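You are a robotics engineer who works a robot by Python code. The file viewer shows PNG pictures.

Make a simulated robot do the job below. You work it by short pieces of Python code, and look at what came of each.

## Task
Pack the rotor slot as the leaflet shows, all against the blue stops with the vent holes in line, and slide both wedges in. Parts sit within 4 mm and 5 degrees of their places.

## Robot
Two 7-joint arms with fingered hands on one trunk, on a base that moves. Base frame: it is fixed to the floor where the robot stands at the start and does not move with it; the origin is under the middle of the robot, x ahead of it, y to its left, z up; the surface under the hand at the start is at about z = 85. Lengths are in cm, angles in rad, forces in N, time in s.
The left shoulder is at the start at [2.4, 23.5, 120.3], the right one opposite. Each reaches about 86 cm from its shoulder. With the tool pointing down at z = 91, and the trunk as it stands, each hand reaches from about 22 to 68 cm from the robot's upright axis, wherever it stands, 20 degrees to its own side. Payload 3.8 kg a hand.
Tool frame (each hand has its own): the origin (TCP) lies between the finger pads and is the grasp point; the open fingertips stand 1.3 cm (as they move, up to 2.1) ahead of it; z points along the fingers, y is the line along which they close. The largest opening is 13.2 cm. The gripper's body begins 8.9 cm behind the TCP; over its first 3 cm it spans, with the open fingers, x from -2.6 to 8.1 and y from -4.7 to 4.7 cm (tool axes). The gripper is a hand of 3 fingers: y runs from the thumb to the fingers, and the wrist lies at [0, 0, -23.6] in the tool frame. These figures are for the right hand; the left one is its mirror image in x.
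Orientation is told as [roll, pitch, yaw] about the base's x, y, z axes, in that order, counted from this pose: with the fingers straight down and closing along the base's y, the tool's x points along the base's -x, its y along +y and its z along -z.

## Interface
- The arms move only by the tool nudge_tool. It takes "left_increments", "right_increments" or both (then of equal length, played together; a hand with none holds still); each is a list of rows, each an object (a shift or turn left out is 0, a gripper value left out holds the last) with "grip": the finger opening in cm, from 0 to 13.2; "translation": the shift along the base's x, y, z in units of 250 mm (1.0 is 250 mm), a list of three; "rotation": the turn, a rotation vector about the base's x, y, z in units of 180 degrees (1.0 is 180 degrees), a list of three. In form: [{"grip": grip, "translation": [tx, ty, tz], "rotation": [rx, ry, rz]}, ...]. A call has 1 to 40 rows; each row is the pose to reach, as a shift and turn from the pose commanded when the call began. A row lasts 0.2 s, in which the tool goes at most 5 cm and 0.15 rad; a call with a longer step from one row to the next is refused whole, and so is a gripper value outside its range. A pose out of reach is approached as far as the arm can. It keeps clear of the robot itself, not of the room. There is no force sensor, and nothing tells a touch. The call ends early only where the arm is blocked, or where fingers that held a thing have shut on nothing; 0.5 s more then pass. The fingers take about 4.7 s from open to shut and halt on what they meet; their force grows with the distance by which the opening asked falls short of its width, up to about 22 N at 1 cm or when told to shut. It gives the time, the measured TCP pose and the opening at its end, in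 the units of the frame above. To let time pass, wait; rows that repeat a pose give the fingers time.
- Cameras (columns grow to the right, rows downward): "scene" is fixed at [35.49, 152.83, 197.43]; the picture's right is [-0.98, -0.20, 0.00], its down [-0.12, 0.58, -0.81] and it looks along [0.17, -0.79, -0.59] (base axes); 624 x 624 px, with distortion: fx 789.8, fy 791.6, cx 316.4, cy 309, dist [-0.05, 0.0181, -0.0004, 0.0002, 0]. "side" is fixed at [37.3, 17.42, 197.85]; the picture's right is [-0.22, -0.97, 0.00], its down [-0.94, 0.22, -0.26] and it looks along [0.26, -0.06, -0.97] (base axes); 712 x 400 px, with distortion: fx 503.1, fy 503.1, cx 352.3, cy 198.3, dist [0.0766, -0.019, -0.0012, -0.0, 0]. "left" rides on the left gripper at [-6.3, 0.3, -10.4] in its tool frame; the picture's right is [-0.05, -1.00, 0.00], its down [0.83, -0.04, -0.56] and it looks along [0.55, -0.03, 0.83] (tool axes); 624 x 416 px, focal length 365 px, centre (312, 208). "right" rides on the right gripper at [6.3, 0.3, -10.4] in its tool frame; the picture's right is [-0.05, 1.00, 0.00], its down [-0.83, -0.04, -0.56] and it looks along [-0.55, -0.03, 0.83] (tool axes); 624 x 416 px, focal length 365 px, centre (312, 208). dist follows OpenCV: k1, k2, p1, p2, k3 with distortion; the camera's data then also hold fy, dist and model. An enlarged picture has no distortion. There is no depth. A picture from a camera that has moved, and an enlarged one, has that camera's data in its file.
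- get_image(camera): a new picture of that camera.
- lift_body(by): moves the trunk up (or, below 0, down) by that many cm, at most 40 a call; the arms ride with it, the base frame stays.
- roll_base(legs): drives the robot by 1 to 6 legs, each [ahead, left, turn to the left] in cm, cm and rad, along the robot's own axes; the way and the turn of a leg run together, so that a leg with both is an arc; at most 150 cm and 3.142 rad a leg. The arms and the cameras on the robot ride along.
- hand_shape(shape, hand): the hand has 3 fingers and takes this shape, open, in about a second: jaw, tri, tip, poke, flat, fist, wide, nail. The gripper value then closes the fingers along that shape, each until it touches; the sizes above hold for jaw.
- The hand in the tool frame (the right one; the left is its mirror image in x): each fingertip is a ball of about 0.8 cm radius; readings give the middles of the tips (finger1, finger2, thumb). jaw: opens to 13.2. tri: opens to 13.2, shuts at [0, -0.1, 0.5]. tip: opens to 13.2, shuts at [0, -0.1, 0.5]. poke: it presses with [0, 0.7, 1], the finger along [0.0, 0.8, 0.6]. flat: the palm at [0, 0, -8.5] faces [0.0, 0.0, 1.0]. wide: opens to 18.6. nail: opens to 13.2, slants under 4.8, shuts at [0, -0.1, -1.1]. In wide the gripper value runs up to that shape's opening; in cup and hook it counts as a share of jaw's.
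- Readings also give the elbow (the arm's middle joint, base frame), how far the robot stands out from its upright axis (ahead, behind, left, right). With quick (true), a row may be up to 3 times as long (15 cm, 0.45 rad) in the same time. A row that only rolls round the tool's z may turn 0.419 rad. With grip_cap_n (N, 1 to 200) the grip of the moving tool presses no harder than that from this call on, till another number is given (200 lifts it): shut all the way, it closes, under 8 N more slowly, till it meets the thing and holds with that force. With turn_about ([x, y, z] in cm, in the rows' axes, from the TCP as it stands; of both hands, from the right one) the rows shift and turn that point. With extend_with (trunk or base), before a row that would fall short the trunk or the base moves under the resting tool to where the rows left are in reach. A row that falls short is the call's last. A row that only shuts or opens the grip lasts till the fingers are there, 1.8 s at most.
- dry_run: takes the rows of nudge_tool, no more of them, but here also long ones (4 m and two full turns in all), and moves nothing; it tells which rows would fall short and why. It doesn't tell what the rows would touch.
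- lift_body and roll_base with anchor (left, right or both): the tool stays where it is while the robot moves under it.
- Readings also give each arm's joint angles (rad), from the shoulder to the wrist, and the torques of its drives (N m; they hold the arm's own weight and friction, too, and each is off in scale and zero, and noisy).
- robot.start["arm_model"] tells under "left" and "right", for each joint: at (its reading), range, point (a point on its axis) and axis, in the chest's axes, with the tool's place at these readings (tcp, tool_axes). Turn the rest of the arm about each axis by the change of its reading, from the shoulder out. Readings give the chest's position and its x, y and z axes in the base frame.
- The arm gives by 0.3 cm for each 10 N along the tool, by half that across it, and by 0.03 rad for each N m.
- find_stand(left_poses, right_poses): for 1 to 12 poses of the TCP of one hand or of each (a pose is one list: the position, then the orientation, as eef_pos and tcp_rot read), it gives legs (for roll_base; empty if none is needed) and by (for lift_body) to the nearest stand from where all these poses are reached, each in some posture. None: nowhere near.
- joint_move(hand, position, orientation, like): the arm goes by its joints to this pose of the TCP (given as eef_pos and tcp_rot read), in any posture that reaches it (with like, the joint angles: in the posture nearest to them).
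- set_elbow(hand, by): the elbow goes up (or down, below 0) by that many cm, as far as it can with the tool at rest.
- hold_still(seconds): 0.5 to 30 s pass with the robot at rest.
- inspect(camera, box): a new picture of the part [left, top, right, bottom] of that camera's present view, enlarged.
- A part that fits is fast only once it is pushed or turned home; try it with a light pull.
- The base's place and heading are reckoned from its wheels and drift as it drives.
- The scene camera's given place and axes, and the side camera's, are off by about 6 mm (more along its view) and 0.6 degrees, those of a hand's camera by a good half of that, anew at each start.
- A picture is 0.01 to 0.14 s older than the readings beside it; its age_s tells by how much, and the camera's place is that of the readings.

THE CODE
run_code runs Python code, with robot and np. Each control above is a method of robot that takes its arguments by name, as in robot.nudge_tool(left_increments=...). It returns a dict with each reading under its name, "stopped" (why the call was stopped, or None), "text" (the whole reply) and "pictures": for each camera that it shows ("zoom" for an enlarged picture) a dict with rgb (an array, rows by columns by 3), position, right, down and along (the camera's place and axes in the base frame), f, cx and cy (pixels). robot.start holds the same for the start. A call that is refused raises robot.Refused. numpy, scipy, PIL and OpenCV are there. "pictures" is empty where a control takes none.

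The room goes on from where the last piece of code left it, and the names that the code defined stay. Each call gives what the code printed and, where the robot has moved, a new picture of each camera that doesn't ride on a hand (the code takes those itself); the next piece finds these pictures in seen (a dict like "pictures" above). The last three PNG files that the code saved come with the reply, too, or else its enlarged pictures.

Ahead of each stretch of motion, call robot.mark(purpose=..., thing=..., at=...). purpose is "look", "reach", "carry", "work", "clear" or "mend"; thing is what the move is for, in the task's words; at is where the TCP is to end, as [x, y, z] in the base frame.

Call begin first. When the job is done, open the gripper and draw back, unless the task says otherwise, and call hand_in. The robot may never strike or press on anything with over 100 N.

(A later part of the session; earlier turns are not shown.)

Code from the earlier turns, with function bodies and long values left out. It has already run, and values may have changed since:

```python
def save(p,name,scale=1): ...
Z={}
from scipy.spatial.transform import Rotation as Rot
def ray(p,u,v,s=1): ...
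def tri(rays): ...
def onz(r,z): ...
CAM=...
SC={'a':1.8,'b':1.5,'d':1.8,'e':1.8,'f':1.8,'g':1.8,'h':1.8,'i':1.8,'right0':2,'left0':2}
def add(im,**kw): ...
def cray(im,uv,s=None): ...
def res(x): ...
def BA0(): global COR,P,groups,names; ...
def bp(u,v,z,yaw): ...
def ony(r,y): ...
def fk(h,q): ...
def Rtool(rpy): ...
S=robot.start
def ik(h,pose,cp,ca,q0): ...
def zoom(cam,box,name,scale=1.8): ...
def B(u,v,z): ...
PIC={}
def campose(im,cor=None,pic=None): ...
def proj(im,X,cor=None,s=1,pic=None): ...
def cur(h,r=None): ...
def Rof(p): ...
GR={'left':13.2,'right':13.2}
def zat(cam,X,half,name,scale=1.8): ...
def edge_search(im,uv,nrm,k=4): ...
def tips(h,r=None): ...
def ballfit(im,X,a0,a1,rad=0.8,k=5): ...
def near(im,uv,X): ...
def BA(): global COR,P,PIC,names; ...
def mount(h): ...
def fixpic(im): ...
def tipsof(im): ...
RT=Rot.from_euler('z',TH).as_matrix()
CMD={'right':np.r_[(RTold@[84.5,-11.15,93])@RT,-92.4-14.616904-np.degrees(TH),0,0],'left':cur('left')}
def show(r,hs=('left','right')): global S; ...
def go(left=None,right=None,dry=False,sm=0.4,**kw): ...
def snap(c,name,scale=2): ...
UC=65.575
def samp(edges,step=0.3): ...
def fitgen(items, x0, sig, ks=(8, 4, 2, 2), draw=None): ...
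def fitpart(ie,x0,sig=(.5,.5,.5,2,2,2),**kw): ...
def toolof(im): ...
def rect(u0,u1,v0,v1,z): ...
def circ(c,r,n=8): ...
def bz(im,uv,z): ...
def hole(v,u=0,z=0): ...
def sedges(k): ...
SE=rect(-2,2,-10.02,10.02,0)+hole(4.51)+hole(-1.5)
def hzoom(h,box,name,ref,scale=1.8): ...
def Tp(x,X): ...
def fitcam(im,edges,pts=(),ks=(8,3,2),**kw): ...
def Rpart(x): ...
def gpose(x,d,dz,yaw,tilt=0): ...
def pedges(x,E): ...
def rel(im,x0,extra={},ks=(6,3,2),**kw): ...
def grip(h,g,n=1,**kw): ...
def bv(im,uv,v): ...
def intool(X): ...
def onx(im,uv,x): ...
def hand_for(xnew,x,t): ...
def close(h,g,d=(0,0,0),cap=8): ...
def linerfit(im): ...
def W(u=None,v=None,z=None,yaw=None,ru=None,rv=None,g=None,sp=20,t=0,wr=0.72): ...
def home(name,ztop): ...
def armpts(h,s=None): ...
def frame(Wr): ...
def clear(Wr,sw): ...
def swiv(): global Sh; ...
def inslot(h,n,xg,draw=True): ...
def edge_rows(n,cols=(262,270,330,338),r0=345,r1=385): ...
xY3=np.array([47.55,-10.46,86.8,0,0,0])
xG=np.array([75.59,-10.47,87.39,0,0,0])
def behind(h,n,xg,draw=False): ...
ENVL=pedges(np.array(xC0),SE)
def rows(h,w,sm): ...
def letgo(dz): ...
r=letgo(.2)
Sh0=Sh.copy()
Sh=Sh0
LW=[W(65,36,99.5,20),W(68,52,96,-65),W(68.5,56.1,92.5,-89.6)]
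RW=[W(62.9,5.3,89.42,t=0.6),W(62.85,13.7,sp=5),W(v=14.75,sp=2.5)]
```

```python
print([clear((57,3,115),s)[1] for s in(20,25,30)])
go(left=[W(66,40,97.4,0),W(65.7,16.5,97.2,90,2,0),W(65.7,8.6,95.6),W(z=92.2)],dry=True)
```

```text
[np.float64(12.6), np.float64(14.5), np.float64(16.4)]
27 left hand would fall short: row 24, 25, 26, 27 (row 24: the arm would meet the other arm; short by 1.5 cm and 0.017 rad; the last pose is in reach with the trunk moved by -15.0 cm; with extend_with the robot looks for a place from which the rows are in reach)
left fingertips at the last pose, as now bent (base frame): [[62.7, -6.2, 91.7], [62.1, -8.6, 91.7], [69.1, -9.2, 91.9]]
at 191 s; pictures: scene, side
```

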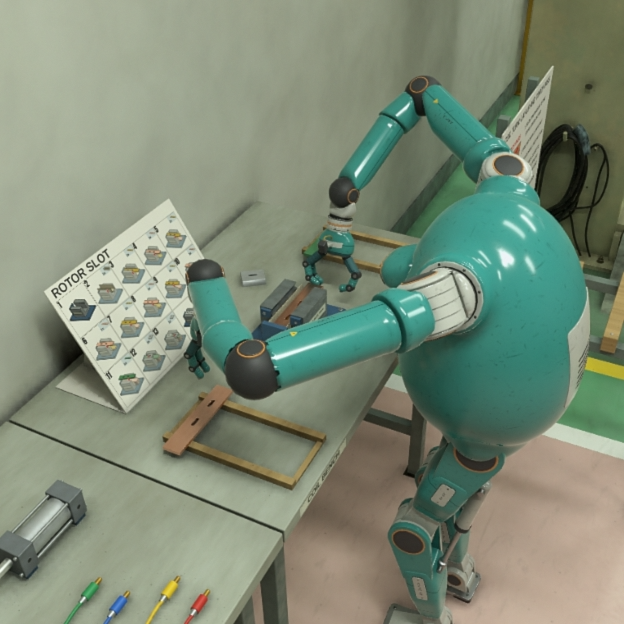

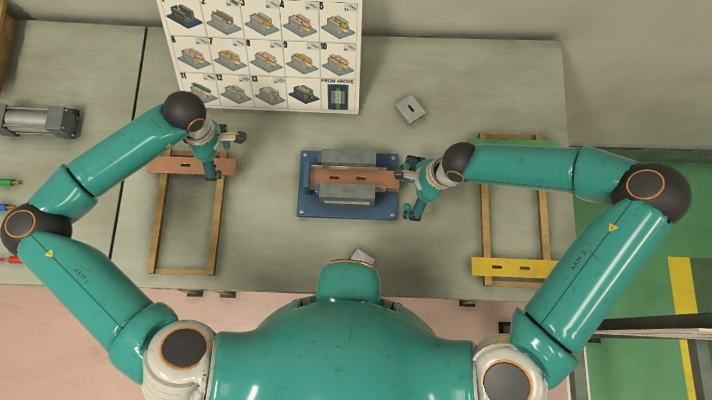

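```python
robot.mark(purpose='reach',thing='yellow insulation strip 4',at=B(47.5,-11.6,86.3))
go(right=[W(62,11,90.4,-90,14,0,sp=12),W(55,1,91.5,-90,0,0)]);swiv()
def bpose(u,v,z,yaw,ru=0,rv=0):
    p=np.array([u,v,z,yaw,ru,rv],float);return [*map(float,RT@p[:3]),*map(float,Rot.from_matrix(RT@Rof(p)).as_euler('xyz'))]
print(bpose(*CMD['left']))
print(robot.find_stand(left_poses=[bpose(65.7,8.6,92.2,90,2),bpose(65.7,8.6,96,90,2)])['text'])
pp=armpts('left');print(pp,[np.linalg.norm(pp[1]-w) for w in([65.7,16.3,115.8],[65.7,7.8,115.8])],np.linalg.norm(pp[1]-pp[3])+np.linalg.norm(pp[3]-pp[5]))
go(left=[W(66,40,97.4,0),W(65.7,16.5,97.2,90,2,0),W(65.7,8.6,95.6),W(z=92.2)],right=[W(55,-10,91.5)],dry=True)
```

```text
t 192.4 stopped None
right cmd [ 55.    1.   91.5 -90.    0.    0. ] err [-0.22 -0.06 -0.34  0.04  0.06  0.29] w 4.87 el [ 44.83 -21.3  132.19] 
   q [ 2.02  1.39 -2.19  2.38  1.54 -0.95  1.26] tq [10.61, 1.48, 3.86, 0.54, 0.11, 0.0, 0.18] tips [[1.19, 3.25, -1.15], [-1.19, 3.23, -1.14], [0.02, -3.3, -1.2]]
swivel 33.7 sign dist (array([ 44.74, -21.52, 132.13]), np.float64(16.1))
[80.35761444340903, 37.17679116013675, 92.50000000000001, 0.0, 0.0, -1.816704343847456]
legs: [[7.5, -7.5, 0.0]]
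by: 0.0
[array([ 24.83,  43.8 , 118.  ]), array([ 26.84,  50.34, 118.93]), array([ 31.99,  58.51, 118.48]), array([ 46.51,  76.  , 117.32]), array([ 55.07,  70.92, 116.84]), array([ 68.63,  55.91, 116.2 ]), array([ 68.61,  55.9 , 110.7 ])] [np.float64(51.75052579212346), np.float64(57.69741964901347)] 62.276995365381325
27 every row is in reach
left fingertips at the last pose, as now bent (base frame): [[62.7, -6.2, 91.7], [62.1, -8.6, 91.7], [69.1, -9.2, 91.9]]
right fingertips at the last pose, as now bent (base frame): [[54.0, -23.1, 92.6], [53.4, -25.4, 92.6], [47.4, -22.6, 92.7]]
at 192 s; pictures: scene, side
```

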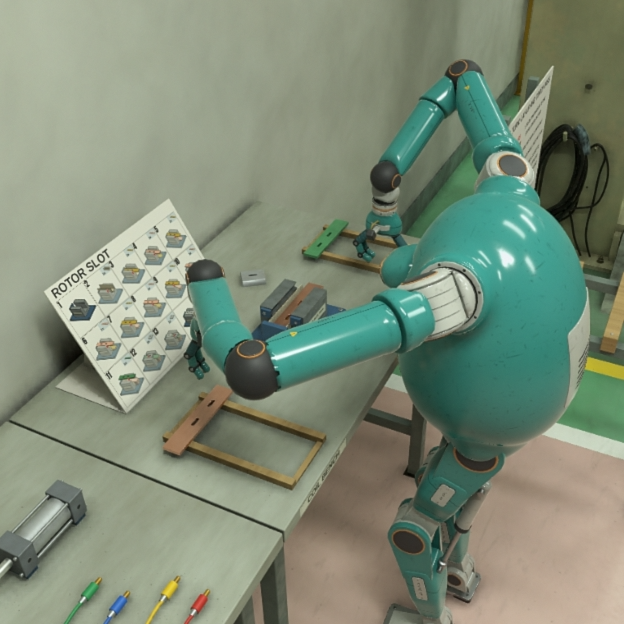

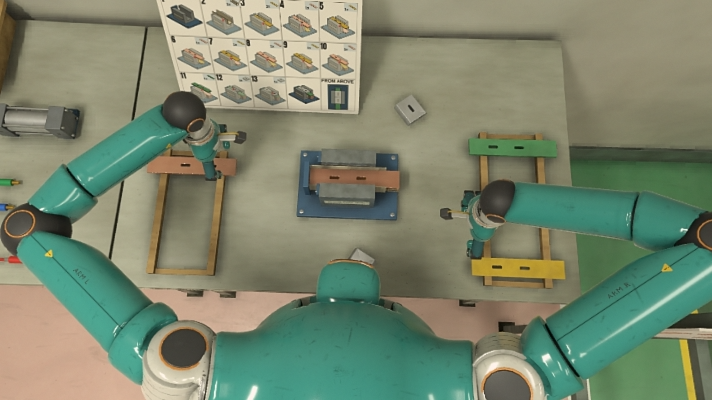

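```python
zoom('scene',[330,400,554,624],'feet',1.5);zoom('side',[150,250,310,340],'legs',1.5)
for n,c in(('side0','side'),('scene0','scene')): Z[n+'x']=seen[c];CAM[n+'x']=c;SC[n+'x']=1
print([bz('side0x',p,0) for p in[(188,297),(203,297),(220,297),(236,297),(462,305),(476,305)]],bz('side0x',(260,292),85))
print([bz('scene0x',p,5) for p in[(395,605),(383,622)]],[bz('scene0x',p,0) for p in[(408,470),(420,460)]])
```

```text
[array([43.9 , 89.24,  0.  ]), array([44.11, 83.44,  0.  ]), array([44.35, 76.86,  0.  ]), array([44.58, 70.66,  0.  ]), array([ 44.75, -16.89,   0.  ]), array([ 44.95, -22.31,   0.  ])] [40.17 46.18 85.  ]
[array([34.09, 33.71,  5.  ]), array([35.09, 39.89,  5.  ])] [array([ 49.89, -18.27,   0.  ]), array([ 47.85, -24.21,   0.  ])]
at 192 s; pictures: feet.png, legs.png
```

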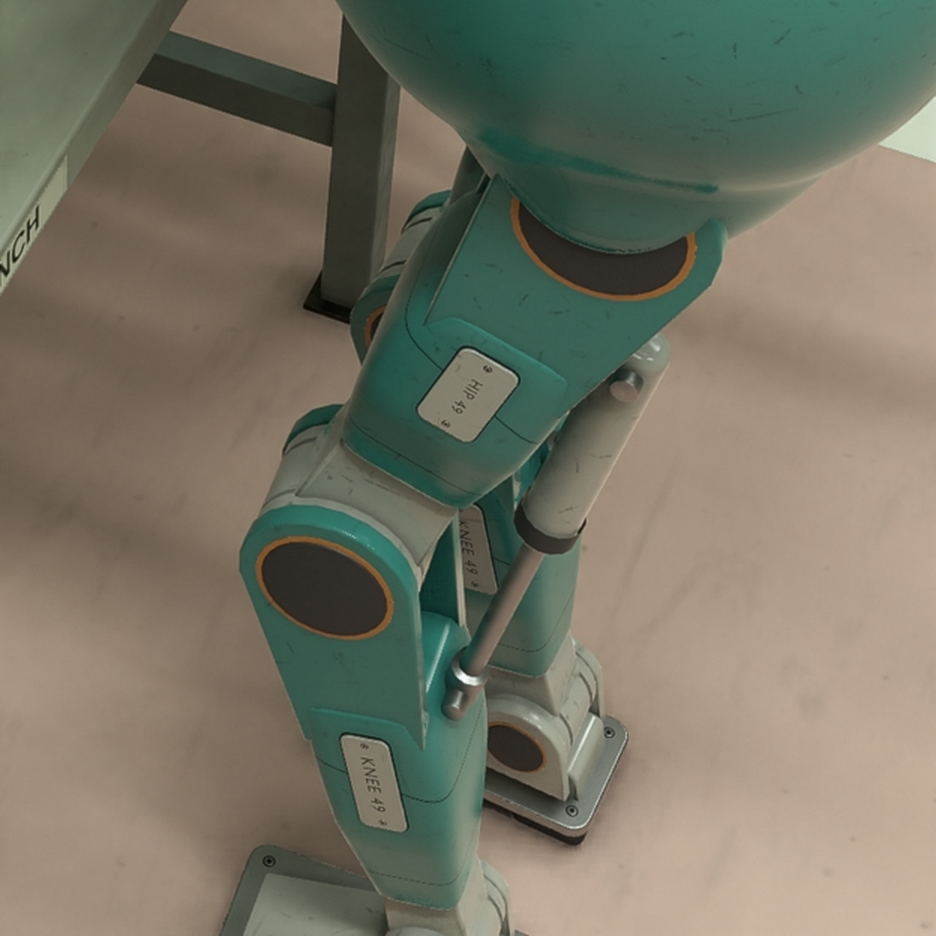

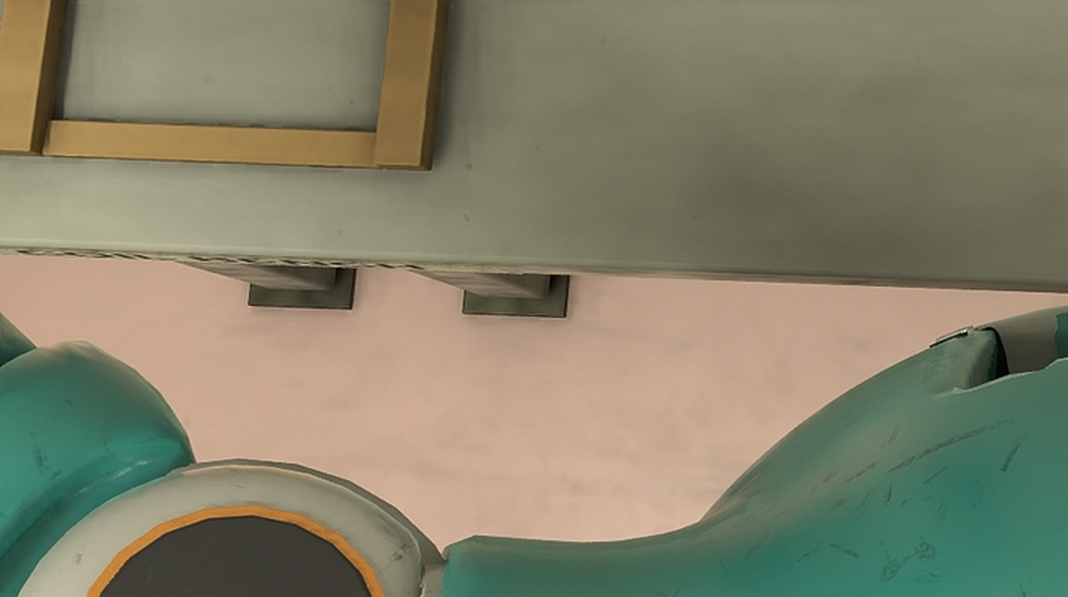

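```python
e0={h:cur(h)-CMD[h] for h in CMD}
r=robot.roll_base(legs=[[0,8.3,0]],anchor='right');S=r
for h in CMD: CMD[h]=cur(h)
show(r);print(r['robot x, y, heading'],e0);swiv()
snap('left','l110',0);snap('right','r110',0)
def fitcamw(im,edges,ks=(20,10,5,2),sg=(.5,.5,.15,.3,.3,.6),**kw):
    f=lambda x,X:proj(im,X@RT.T,None,1,{im:np.r_[x[:3],np.radians(x[3:])]})
    x=fitgen([(im,edges,f)],np.zeros(6),np.array(sg),ks=ks,**kw);PIC[im]=np.r_[x[:3],np.radians(x[3:])];t=toolof(im);print(im,'pic',x,'tool',t,'-cmd',t-CMD[CAM[im]]);return t
tl=fitcamw('l110',ENVL,draw=True);snap('right','r110',1.5)
```

```text
t 194.6 stopped None
left cmd [ 68.43  64.53  92.57 -89.33  -0.17   0.17] err [0. 0. 0. 0. 0. 0.] w 5.14 el [ 45.99  84.64 117.35] 
   q [ 1.17  1.25 -1.01  1.84 -1.62  1.54 -2.3 ] tq [11.8, 7.21, 5.74, 1.27, -0.06, -0.04, 0.07] tips [[-1.24, 3.4, 0.66], [1.21, 3.4, 0.46], [0.03, -3.41, 0.44]]
right cmd [ 54.66   0.99  91.13 -90.08  -0.23   0.06] err [0. 0. 0. 0. 0. 0.] w 4.87 el [ 37.11 -17.24 130.34] 
   q [ 2.    1.66 -2.24  2.32  1.55 -1.02  0.93] tq [8.65, -0.24, 4.49, 0.89, -0.1, 0.01, 0.26] tips [[1.19, 3.25, -1.15], [-1.19, 3.23, -1.14], [0.02, -3.3, -1.2]]
[32.22, 27.65, -0.255] {'right': array([-0.22, -0.06, -0.34,  0.04,  0.06,  0.29]), 'left': array([-0.05, -0.06,  0.15,  0.27, -0.17,  0.17])}
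swivel 29.9 sign dist (array([ 37.24, -17.65, 130.47]), np.float64(15.1))
 fit [('l110', 129, 0.11, 1.0)] sd [0.08 0.06 0.05 0.2  0.28 0.07]
l110 pic [ 0.    0.18 -0.07  0.02  0.    0.14] tool [ 68.34  64.66  92.52 -89.21  -0.16   0.16] -cmd [-0.09  0.12 -0.05  0.12  0.02 -0.01]
at 195 s; pictures: scene, side, ov_l110.png, r110.png
```

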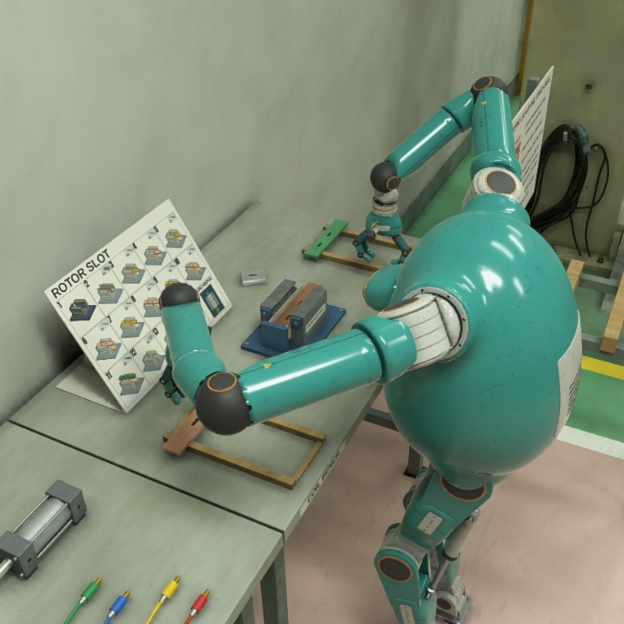

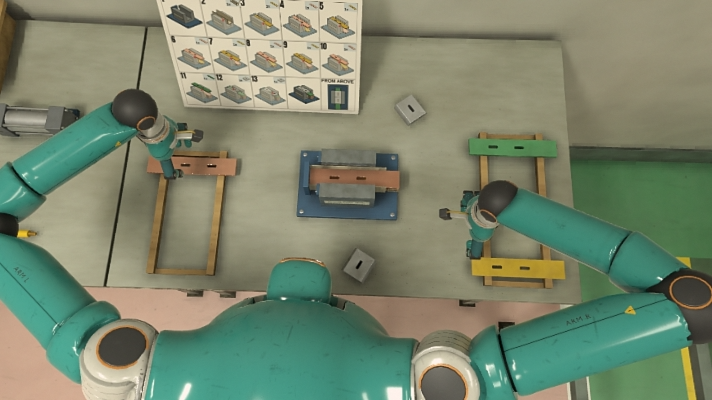

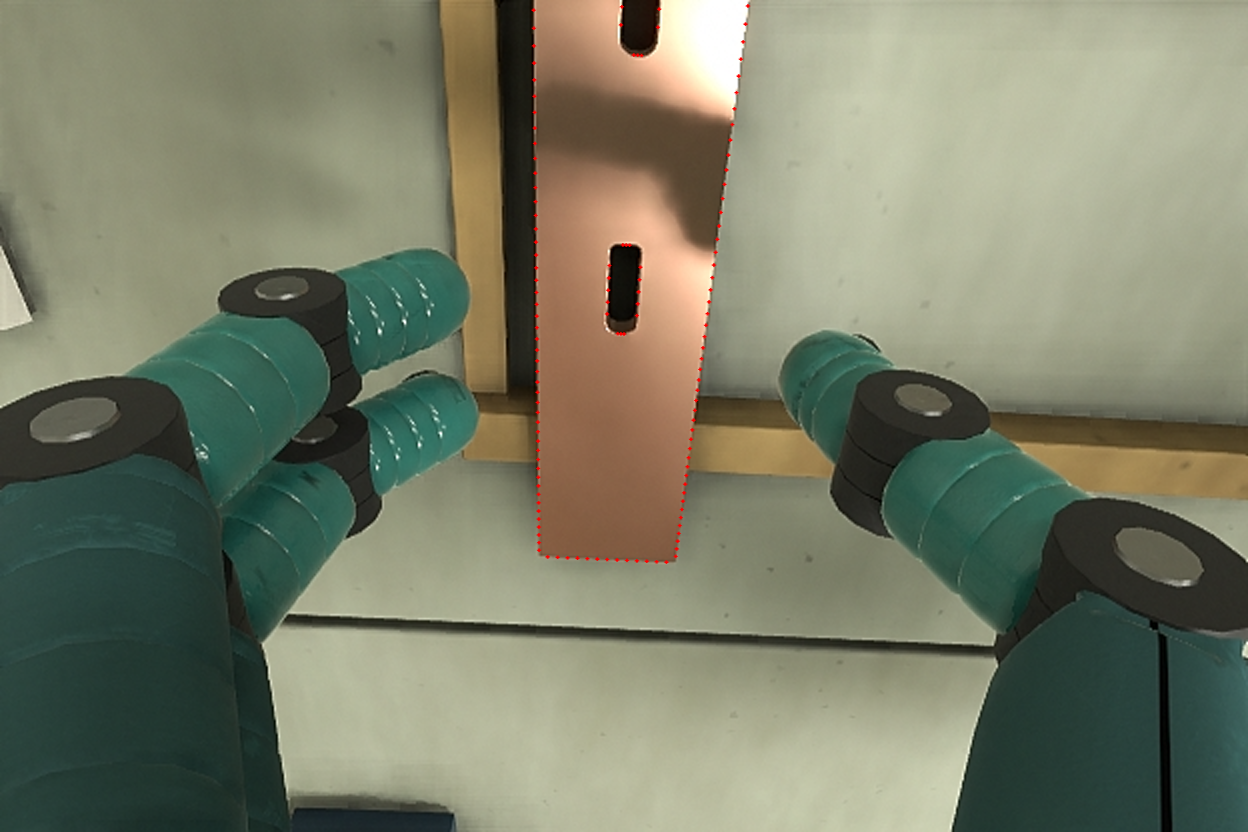

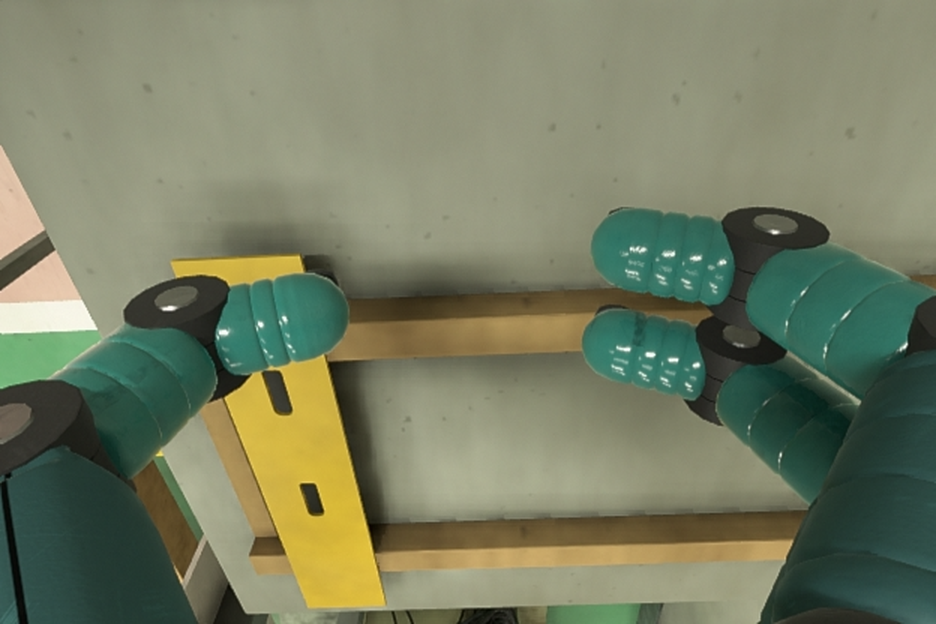

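```python
cl=[clear(a*np.array([47.45,-11.5,111.3])+(1-a)*np.array([54.7,1,114.7]),28)[1] for a in np.linspace(0,1,6)];print(cl);assert min(cl)>8.5
go(right=[W(47.6,-10.6,89.4,-90,0,0),W(47.48,-11.5,87.8,sp=6)]);swiv()
snap('right','r111',0);t=fitcam('r111',pedges(xY3,SE),ks=(10,4,2));x=rel('r111',xY3,sig=(.05,.05,.02,.1,.1,.2),draw=True)
```

```text
[np.float64(14.1), np.float64(13.0), np.float64(12.0), np.float64(11.2), np.float64(10.5), np.float64(9.8)]
t 196.2 stopped None
right cmd [ 47.48 -11.5   87.8  -90.     0.     0.  ] err [-0.17  0.01 -0.1   0.1   0.11 -0.06] w 4.87 el [ 23.66 -20.07 127.6 ] 
   q [ 1.72  2.09 -2.15  2.26  1.48 -1.    0.46] tq [4.33, 1.11, 4.48, 0.86, -0.08, 0.04, 0.27] tips [[1.19, 3.25, -1.15], [-1.19, 3.23, -1.14], [0.02, -3.3, -1.2]]
swivel 29.5 sign dist (array([ 23.73, -19.97, 127.9 ]), np.float64(10.0))
 fit [('r111', 128, 0.1, 1.0)] sd [0.05 0.03 0.03 0.14 0.26 0.06]
r111 pic [-0.01  0.05  0.03 -0.21  0.05  0.13] tool [ 47.37 -11.45  87.72 -89.81  -0.17  -0.07] -cmd [-0.11  0.05 -0.08  0.19 -0.17 -0.07]
 fit [('r111', 128, 0.1, 1.0)] sd [0.   0.01 0.01 0.08 0.1  0.05]
part [ 47.55 -10.46  86.8    0.02   0.    -0.01] balls in part frame [3.07 0.21 1.32] [ 3.05 -2.17  1.33] [-3.48 -0.98  1.3 ] rel rot [-89.81  -0.19  -0.07]
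at 196 s; pictures: scene, side, ov_r111.png
```

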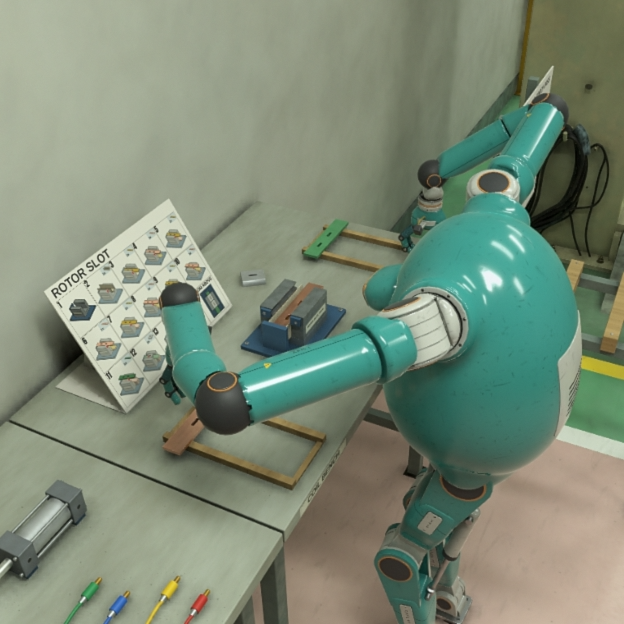

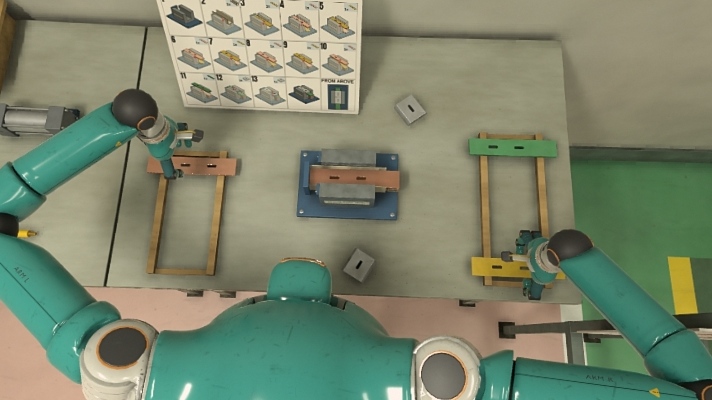

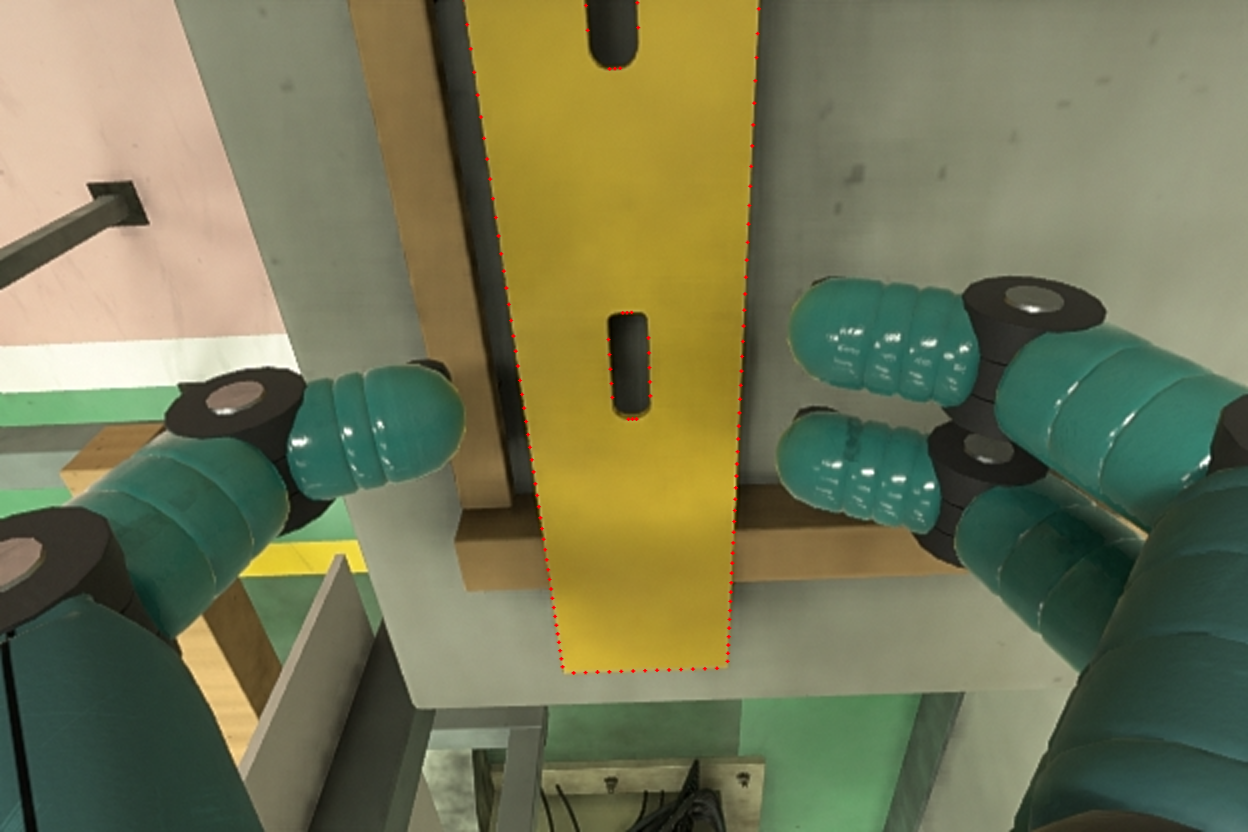

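```python
go(right=[W(47.56,-11.55,86.3,-90.15,0.15,0,sp=4)]);swiv()
snap('right','r112',0);t=fitcam('r112',pedges(xY3,SE),ks=(10,4,2));x=rel('r112',xY3,sig=(.05,.05,.02,.1,.1,.2))
dz=86.24-t[2];du=47.44-t[0];print(du,dz);assert abs(dz)<.2 and abs(du)<.2
close('right',2.0,d=(du,0,dz) if max(abs(dz),abs(du))>.06 else (0,0,0),cap=8)
snap('right','r113',0);t113=toolof('r113');x113=rel('r113',xY3,ks=(12,6,3,2),draw=True);print(t113)
```

```text
t 197.3 stopped None
right cmd [ 47.56 -11.55  86.3  -90.15   0.15   0.  ] err [-0.01 -0.07 -0.13  0.13 -0.04 -0.06] w 4.87 el [ 25.16 -20.17 127.96] 
   q [ 1.69  2.04 -2.19  2.24  1.45 -0.94  0.48] tq [4.62, 1.77, 4.09, 0.78, 0.03, 0.07, 0.17] tips [[1.19, 3.25, -1.15], [-1.19, 3.23, -1.14], [0.02, -3.3, -1.2]]
swivel 32.7 sign dist (array([ 25.07, -20.08, 127.93]), np.float64(9.6))
 fit [('r112', 128, 0.11, 1.0)] sd [0.05 0.03 0.02 0.12 0.26 0.05]
r112 pic [-0.11  0.14  0.01 -0.17  0.12  0.18] tool [ 47.52 -11.57  86.16 -89.85  -0.19   0.02] -cmd [-0.04 -0.02 -0.14  0.3  -0.34  0.02]
 fit [('r112', 128, 0.1, 1.0)] sd [0.   0.01 0.01 0.07 0.1  0.05]
part [ 47.55 -10.46  86.8    0.02   0.    -0.01] balls in part frame [ 3.21  0.1  -0.25] [ 3.2  -2.28 -0.24] [-3.33 -1.09 -0.26] rel rot [-89.84  -0.21   0.02]
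-0.07639295937133994 0.07969898687859711
t 198.5 stopped None
right cmd [ 47.48 -11.55  86.38 -90.15   0.15   0.  ] err [ 0.03 -0.02 -0.11  0.13 -0.04 -0.06] w 3.38 el [ 24.81 -20.19 127.62] 
   q [ 1.69  2.05 -2.18  2.25  1.45 -0.94  0.48] tq [4.46, 1.08, 4.45, 0.81, 0.09, 0.02, 0.15] tips [[1.19, 2.46, -1.1], [-1.18, 2.53, -1.14], [-0.07, -2.51, -1.2]]
Traceback (most recent call last):
  File "code119", line 5, in <module>
    snap('right','r113',0);t113=toolof('r113');x113=rel('r113',xY3,ks=(12,6,3,2),draw=True);print(t113)
                                ~~~~~~^^^^^^^^
  File "code24", line 32, in toolof
    h=CAM[im];t,R,_=TOOL[im];o=Z[im]['position'];Rp=Rot.from_rotvec(PIC[im][3:]).as_matrix()
                                                                    ~~~^^^^
KeyError: 'r113'
at 199 s; pictures: scene, side
```

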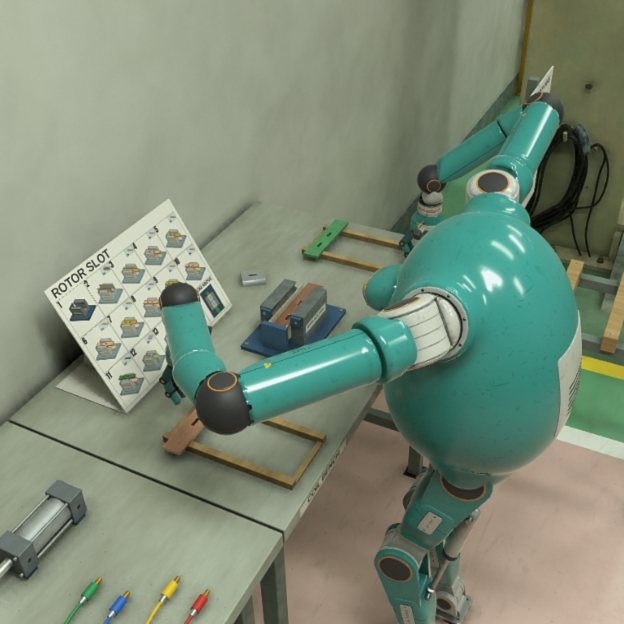

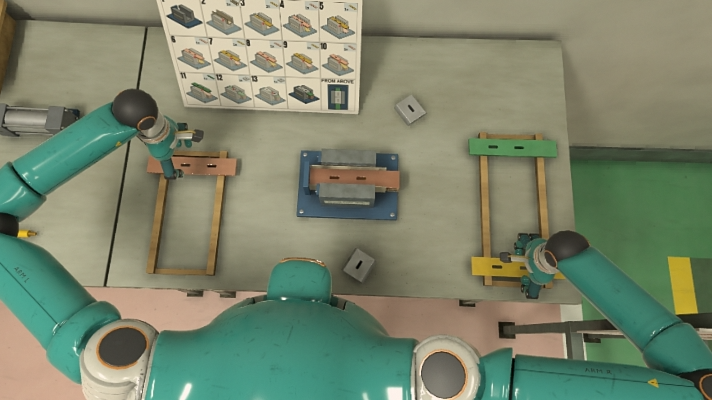

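```python
x113=rel('r113',xY3,ks=(12,6,3,2));t113=toolof('r113');print(t113)
assert abs(x113[2]-t113[2]-.56)<.1 and abs(x113[3])<1.5
robot.mark(purpose='carry',thing='yellow insulation strip 4',at=B(65.5,16.9,91.0))
RW=[W(47.6,-11.2,88.3,sp=5),W(56,-3,92.3,-90,0,0.2),W(65.5,6.0,93.3),W(65.6,9,93.3,sp=12),W(65.6,15.8,93.2,sp=12),W(65.6,16.85,92.6,sp=5)]
go(right=RW)
ENV=pedges(xG,SE)
t,x=inslot('right','114',[65.6,17.95,93.0,0,0,0])
```

```text
fit [('r113', 91, 0.18, 0.81)] sd [0.01 0.02 0.03 0.19 0.69 0.08]
part [ 47.68 -10.45  86.82  -2.51  -0.44   0.38] balls in part frame [ 2.31  0.06 -0.21] [ 2.36 -2.3  -0.31] [-2.67 -1.16 -0.25] rel rot [-90.37   2.6    0.31]
[ 47.53 -11.57  86.22 -89.99   0.09  -0.13]
Traceback (most recent call last):
  File "code120", line 2, in <module>
    assert abs(x113[2]-t113[2]-.56)<.1 and abs(x113[3])<1.5
           ^^^^^^^^^^^^^^^^^^^^^^^^^^^^^^^^^^^^^^^^^^^^^^^^
AssertionError
at 199 s; pictures: none, as the robot has not moved
```

```python
zat('side',(47.5,-10.5,87),70,'s113',0)
x113=rel('r113',np.r_[t113[0]+.12,t113[1]+1.1,t113[2]+.56,0,0,0],ks=(6,3,2),draw=True);print(fitpart({'s113':SE},xY3,sig=(.2,.2,.05,1,.1,1),draw=True))
```

```text
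fit [('r113', 117, 0.12, 0.97)] sd [0.01 0.01 0.02 0.13 0.66 0.05]
part [ 47.68 -10.45  86.75   0.27   1.07  -0.19] balls in part frame [ 2.31  0.07 -0.08] [ 2.39 -2.3  -0.07] [-2.65 -1.21 -0.2 ] rel rot [-89.79  -0.18  -1.2 ]
 fit [('s113', 120, 0.14, 0.93)] sd [0.01 0.02 0.05 0.29 0.1  0.07]
[ 47.55 -10.49  86.81   0.13  -0.    -0.01]
at 199 s; pictures: ov_r113.png, ov_s113.png
```

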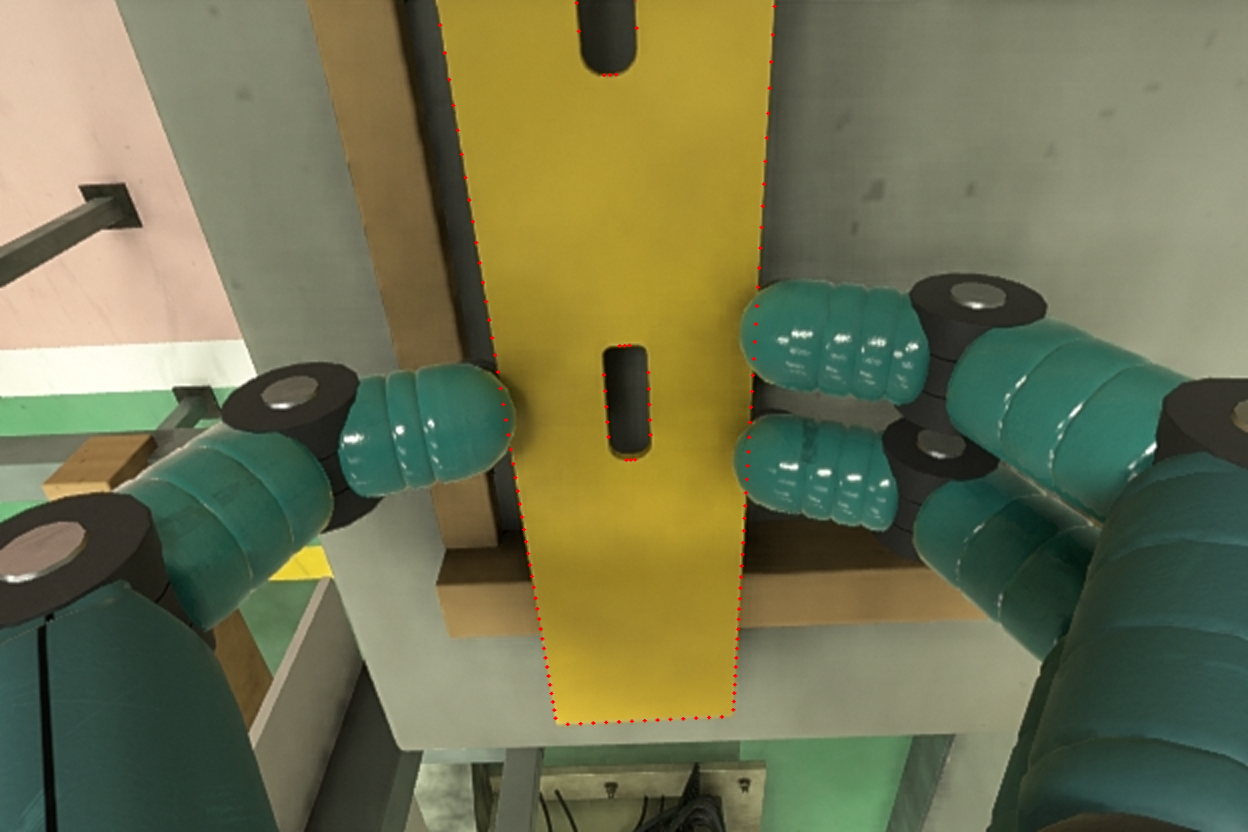

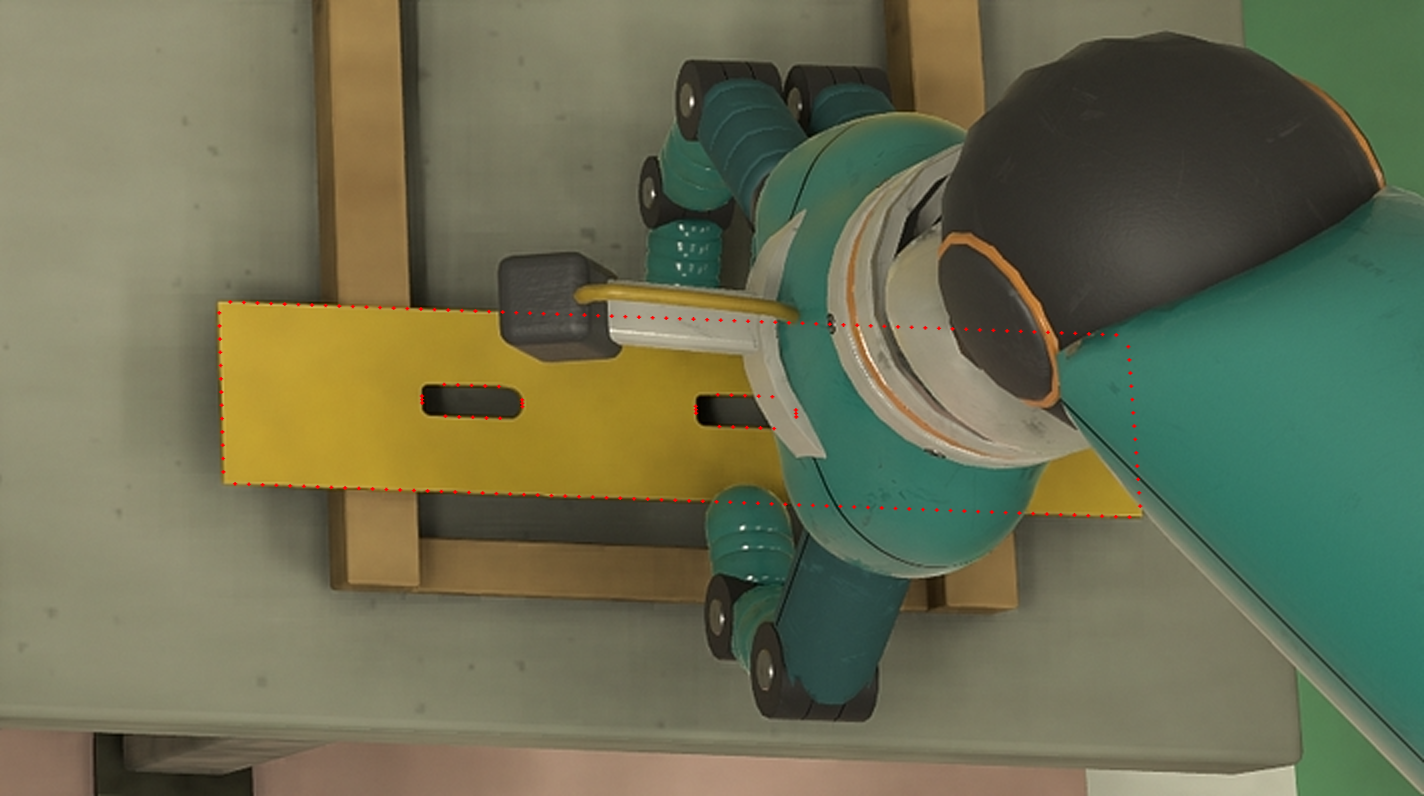

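```python
robot.mark(purpose='carry',thing='yellow insulation strip 4',at=B(65.5,16.9,91.0))
RW=[W(47.6,-11.2,88.3,sp=5),W(56,-3,92.3,-90,0,0.2),W(65.5,6.0,93.3),W(65.58,9,93.3,sp=12),W(65.58,15.8,93.2,sp=12),W(65.58,16.85,92.55,sp=5)]
go(right=RW)
ENV=pedges(xG,SE)
t,x=inslot('right','114',[65.6,17.95,93.0,0,0,0],draw=False)
```

```text
t 202.0 stopped None
right cmd [ 65.58  16.85  92.55 -90.     0.     0.2 ] err [ 0.13  0.04  0.02  0.1   0.29 -0.14] w 3.34 el [ 52.4   -6.85 129.44] 
   q [ 1.87  1.09 -1.86  1.97  1.75 -1.1   1.16] tq [14.57, 4.19, 5.58, 0.14, -0.07, 0.17, 0.21] tips [[1.19, 2.46, -1.1], [-1.18, 2.53, -1.14], [-0.07, -2.51, -1.2]]
 fit [('r114', 134, 0.16, 0.9)] sd [0.03 0.01 0.02 0.05 0.13 0.03]
r114 pic [-0.09  0.14 -0.03 -0.16  0.01  0.18] tool [ 65.6   16.95  92.47 -89.74   0.13   0.04] -cmd [ 0.02  0.1  -0.08  0.26  0.13 -0.16]
 fit [('r114', 117, 0.25, 0.9), ('s114', 151, 0.22, 0.87)] sd [0.   0.01 0.01 0.11 0.43 0.04]
part [65.73 18.05 92.99 -0.07  0.21  0.07] balls in part frame [ 2.33  0.1  -0.11] [ 2.41 -2.27 -0.12] [-2.64 -1.17 -0.15] rel rot [-89.81   0.2   -0.17]
at 202 s; pictures: scene, side, 389_zoom.png
```

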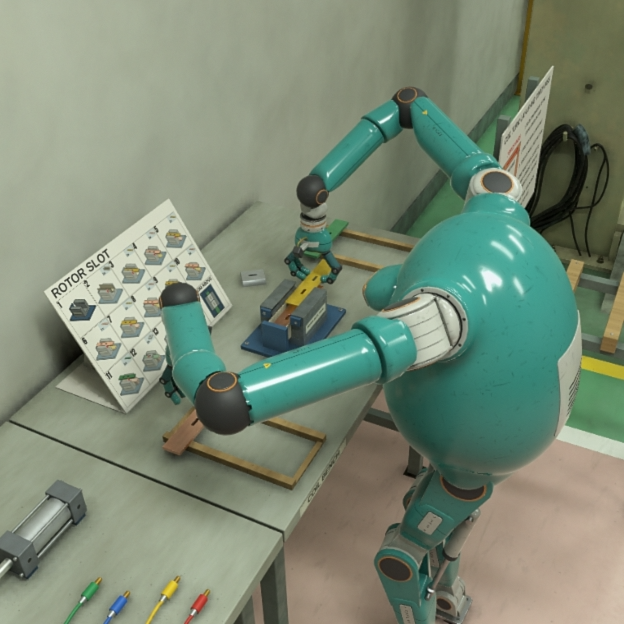

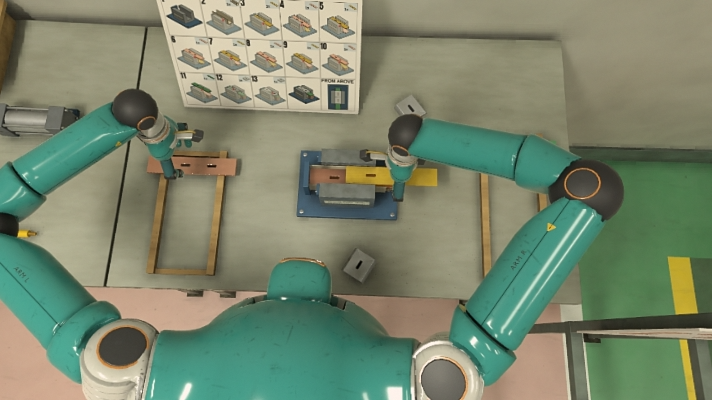

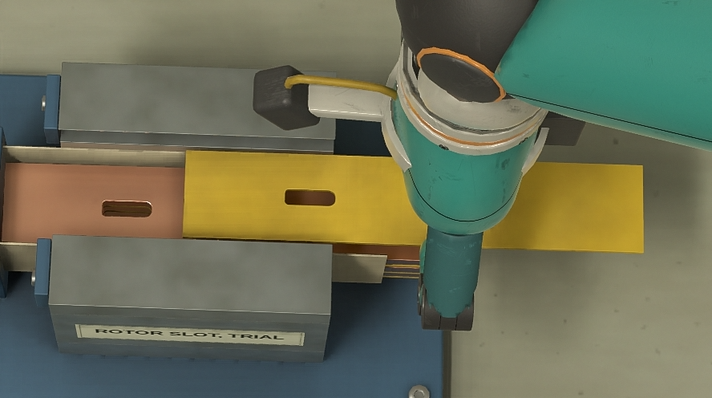

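```python
go(right=[W(65.46,16.85,92.4,-90,0,0.1,t=.3)])
t,x=inslot('right','115',[65.6,18.05,92.85,0,0,0],draw=False)
assert abs(x[0]-65.61)<.09
go(right=[W(65.46+(65.61-x[0])*.7,z=CMD['right'][2]-(x[2]-91.38),sp=4)])
t,x=inslot('right','116',[65.6,18.05,91.4,0,0,0],draw=False)
```

```text
t 203.0 stopped None
right cmd [ 65.46  16.85  92.4  -90.     0.     0.1 ] err [ 0.15  0.   -0.02  0.1   0.29 -0.04] w 3.34 el [ 52.18  -6.74 129.1 ] 
   q [ 1.86  1.09 -1.86  1.98  1.74 -1.09  1.16] tq [15.1, 3.8, 5.39, 0.01, -0.03, 0.06, 0.26] tips [[1.19, 2.46, -1.1], [-1.18, 2.53, -1.14], [-0.07, -2.51, -1.2]]
 fit [('r115', 130, 0.2, 0.88)] sd [0.04 0.01 0.02 0.05 0.14 0.04]
r115 pic [-0.06  0.16 -0.05 -0.2  -0.01  0.14] tool [ 65.47  16.97  92.34 -89.76   0.15   0.05] -cmd [ 0.01  0.12 -0.06  0.24  0.15 -0.05]
 fit [('r115', 116, 0.18, 0.98), ('s115', 148, 0.28, 0.82)] sd [0.   0.01 0.01 0.11 0.46 0.04]
part [65.59 18.08 92.84 -0.19  0.37  0.04] balls in part frame [ 2.33  0.09 -0.08] [ 2.41 -2.28 -0.09] [-2.63 -1.19 -0.14] rel rot [-89.81   0.35  -0.31]
t 204.2 stopped None
right cmd [ 65.47  16.85  90.94 -90.     0.     0.1 ] err [-0.05 -0.17 -0.01  0.1   0.29  0.07] w 3.34 el [ 52.74  -6.75 128.56] 
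   q [ 1.83  1.08 -1.87  1.97  1.71 -1.07  1.17] tq [15.07, 4.0, 5.0, 0.25, 0.13, 0.05, 0.26] tips [[1.19, 2.46, -1.1], [-1.18, 2.53, -1.14], [-0.07, -2.51, -1.2]]
 fit [('r116', 92, 0.26, 0.76)] sd [0.06 0.01 0.04 0.08 0.19 0.06]
r116 pic [-0.03  0.21 -0.03 -0.16 -0.08  0.2 ] tool [ 65.4   16.87  90.86 -89.75   0.18   0.05] -cmd [-0.07  0.02 -0.08  0.25  0.18 -0.05]
 fit [('r116', 116, 0.2, 0.94), ('s116', 123, 0.15, 0.89)] sd [0.01 0.01 0.01 0.12 0.56 0.04]
part [65.52 17.97 91.31 -0.34 -0.3   0.01] balls in part frame [ 2.33  0.1  -0.06] [ 2.41 -2.27 -0.08] [-2.63 -1.18 -0.06] rel rot [-89.76   0.52   0.35]
at 204 s; pictures: scene, side, 393_zoom.png, 396_zoom.png
```

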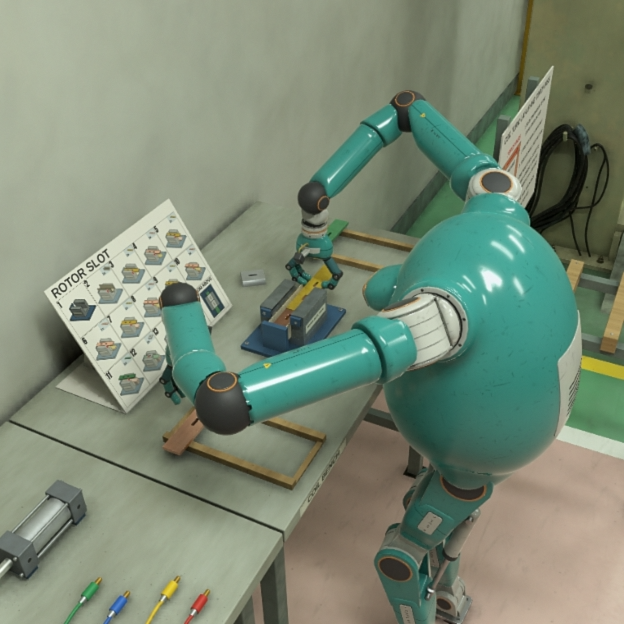

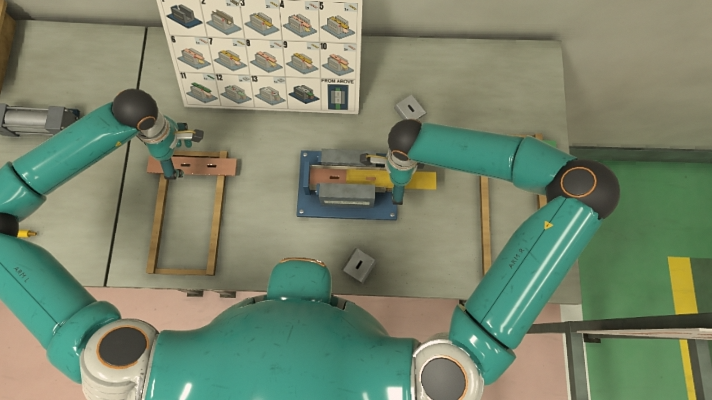

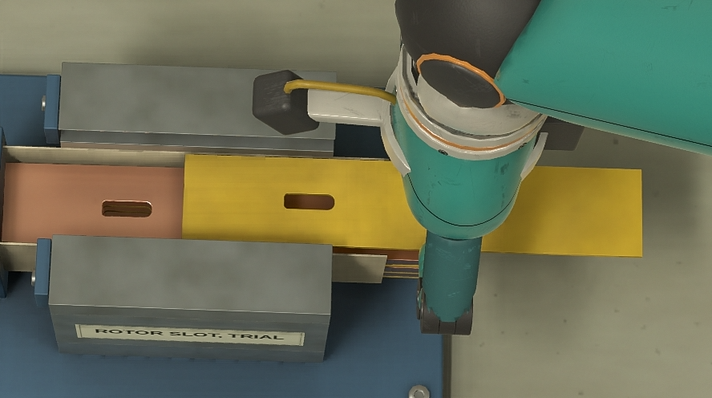

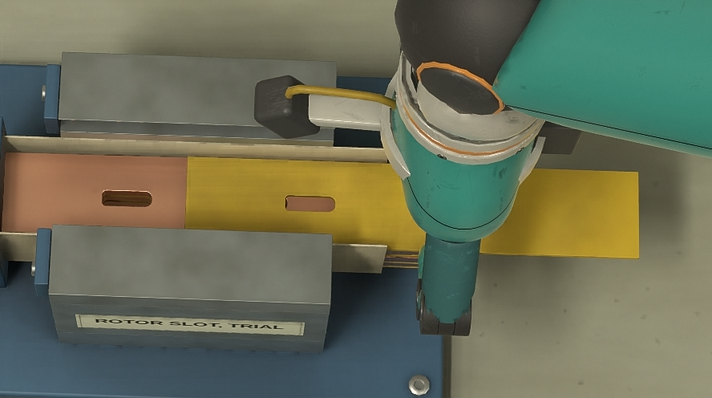

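```python
grip('right',4.8)
robot.mark(purpose='reach',thing='rear end of yellow strip 4',at=B(62.6,4.9,90.2))
go(right=[W(65.5,14.5,92.3,-90,0,0,sp=10),W(63.2,5.5,92.3),W(62.6,4.9,90.2,sp=8)])
snap('right','r117',0);zat('side',(UC,21,91),70,'s117',0);t,x=behind('right','117',[65.55,17.97,91.27,0,0,0.],draw=True)
assert abs(t[2]-90.08)<.2 and abs(x[0]-65.58)<.12
robot.mark(purpose='work',thing='push yellow strip 4 against the blue stop',at=B(62.6,14.3,90.2))
go(right=[W(62.6,13.3,90.2+(90.08-t[2])*.7,sp=7),W(v=14.3,sp=2.5)])
x=home('s118',91.27);print(linerfit('s118'))
```

```text
t 205.4 stopped None
right cmd [ 65.47  16.85  90.94 -90.     0.     0.1 ] err [-0.05 -0.17 -0.01  0.1   0.29 -0.04] w 4.86 el [ 52.74  -6.75 128.56] 
   q [ 1.83  1.08 -1.87  1.97  1.71 -1.07  1.17] tq [14.99, 4.7, 5.35, 0.11, 0.02, 0.05, 0.23] tips [[1.16, 3.2, -1.09], [-1.17, 3.17, -0.94], [-0.03, -3.29, -1.24]]
t 207.4 stopped None
right cmd [ 62.6   4.9  90.2 -90.    0.    0. ] err [ 0.02 -0.35  0.07  0.1  -0.06 -0.17] w 4.85 el [ 44.54 -14.5  128.44] 
   q [ 1.79  1.42 -1.95  2.07  1.65 -1.05  0.93] tq [12.11, 2.63, 5.06, -0.23, -0.02, 0.12, 0.26] tips [[1.16, 3.2, -1.09], [-1.17, 3.17, -0.94], [-0.03, -3.29, -1.24]]
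 fit [('s117', 147, 0.23, 0.94)] sd [0.01 0.01 0.02 0.05 0.1  0.06]
side only [65.53 17.99 91.27  0.   -0.02  0.03]
raw tool [ 62.62   4.65  90.31 -89.87  -0.    -0.15]
 fit [('r117', 25, 0.08, 1.0)] sd [0.05 0.05 0.04 0.28 0.28 0.24]
r117 pic [-0.07  0.06  0.02  0.03  0.05  0.05] tool [ 62.53   4.69  90.33 -89.82   0.02  -0.09] -cmd [-0.07 -0.21  0.13  0.18  0.02 -0.09]
 fit [('r117', 25, 0.08, 1.0)] sd [0.01 0.01 0.01 0.02 0.02 0.02]
part [65.53 17.99 91.27  0.   -0.02  0.03] balls in part frame [  0.19 -12.12  -0.54] [  0.16 -14.45  -0.54] [ -6.3  -13.33  -0.57] rel rot [-89.84   0.02  -0.07]
Traceback (most recent call last):
  File "code124", line 5, in <module>
    assert abs(t[2]-90.08)<.2 and abs(x[0]-65.58)<.12
           ^^^^^^^^^^^^^^^^^^^^^^^^^^^^^^^^^^^^^^^^^^
AssertionError
at 207 s; pictures: scene, side, ov_r117.png
```

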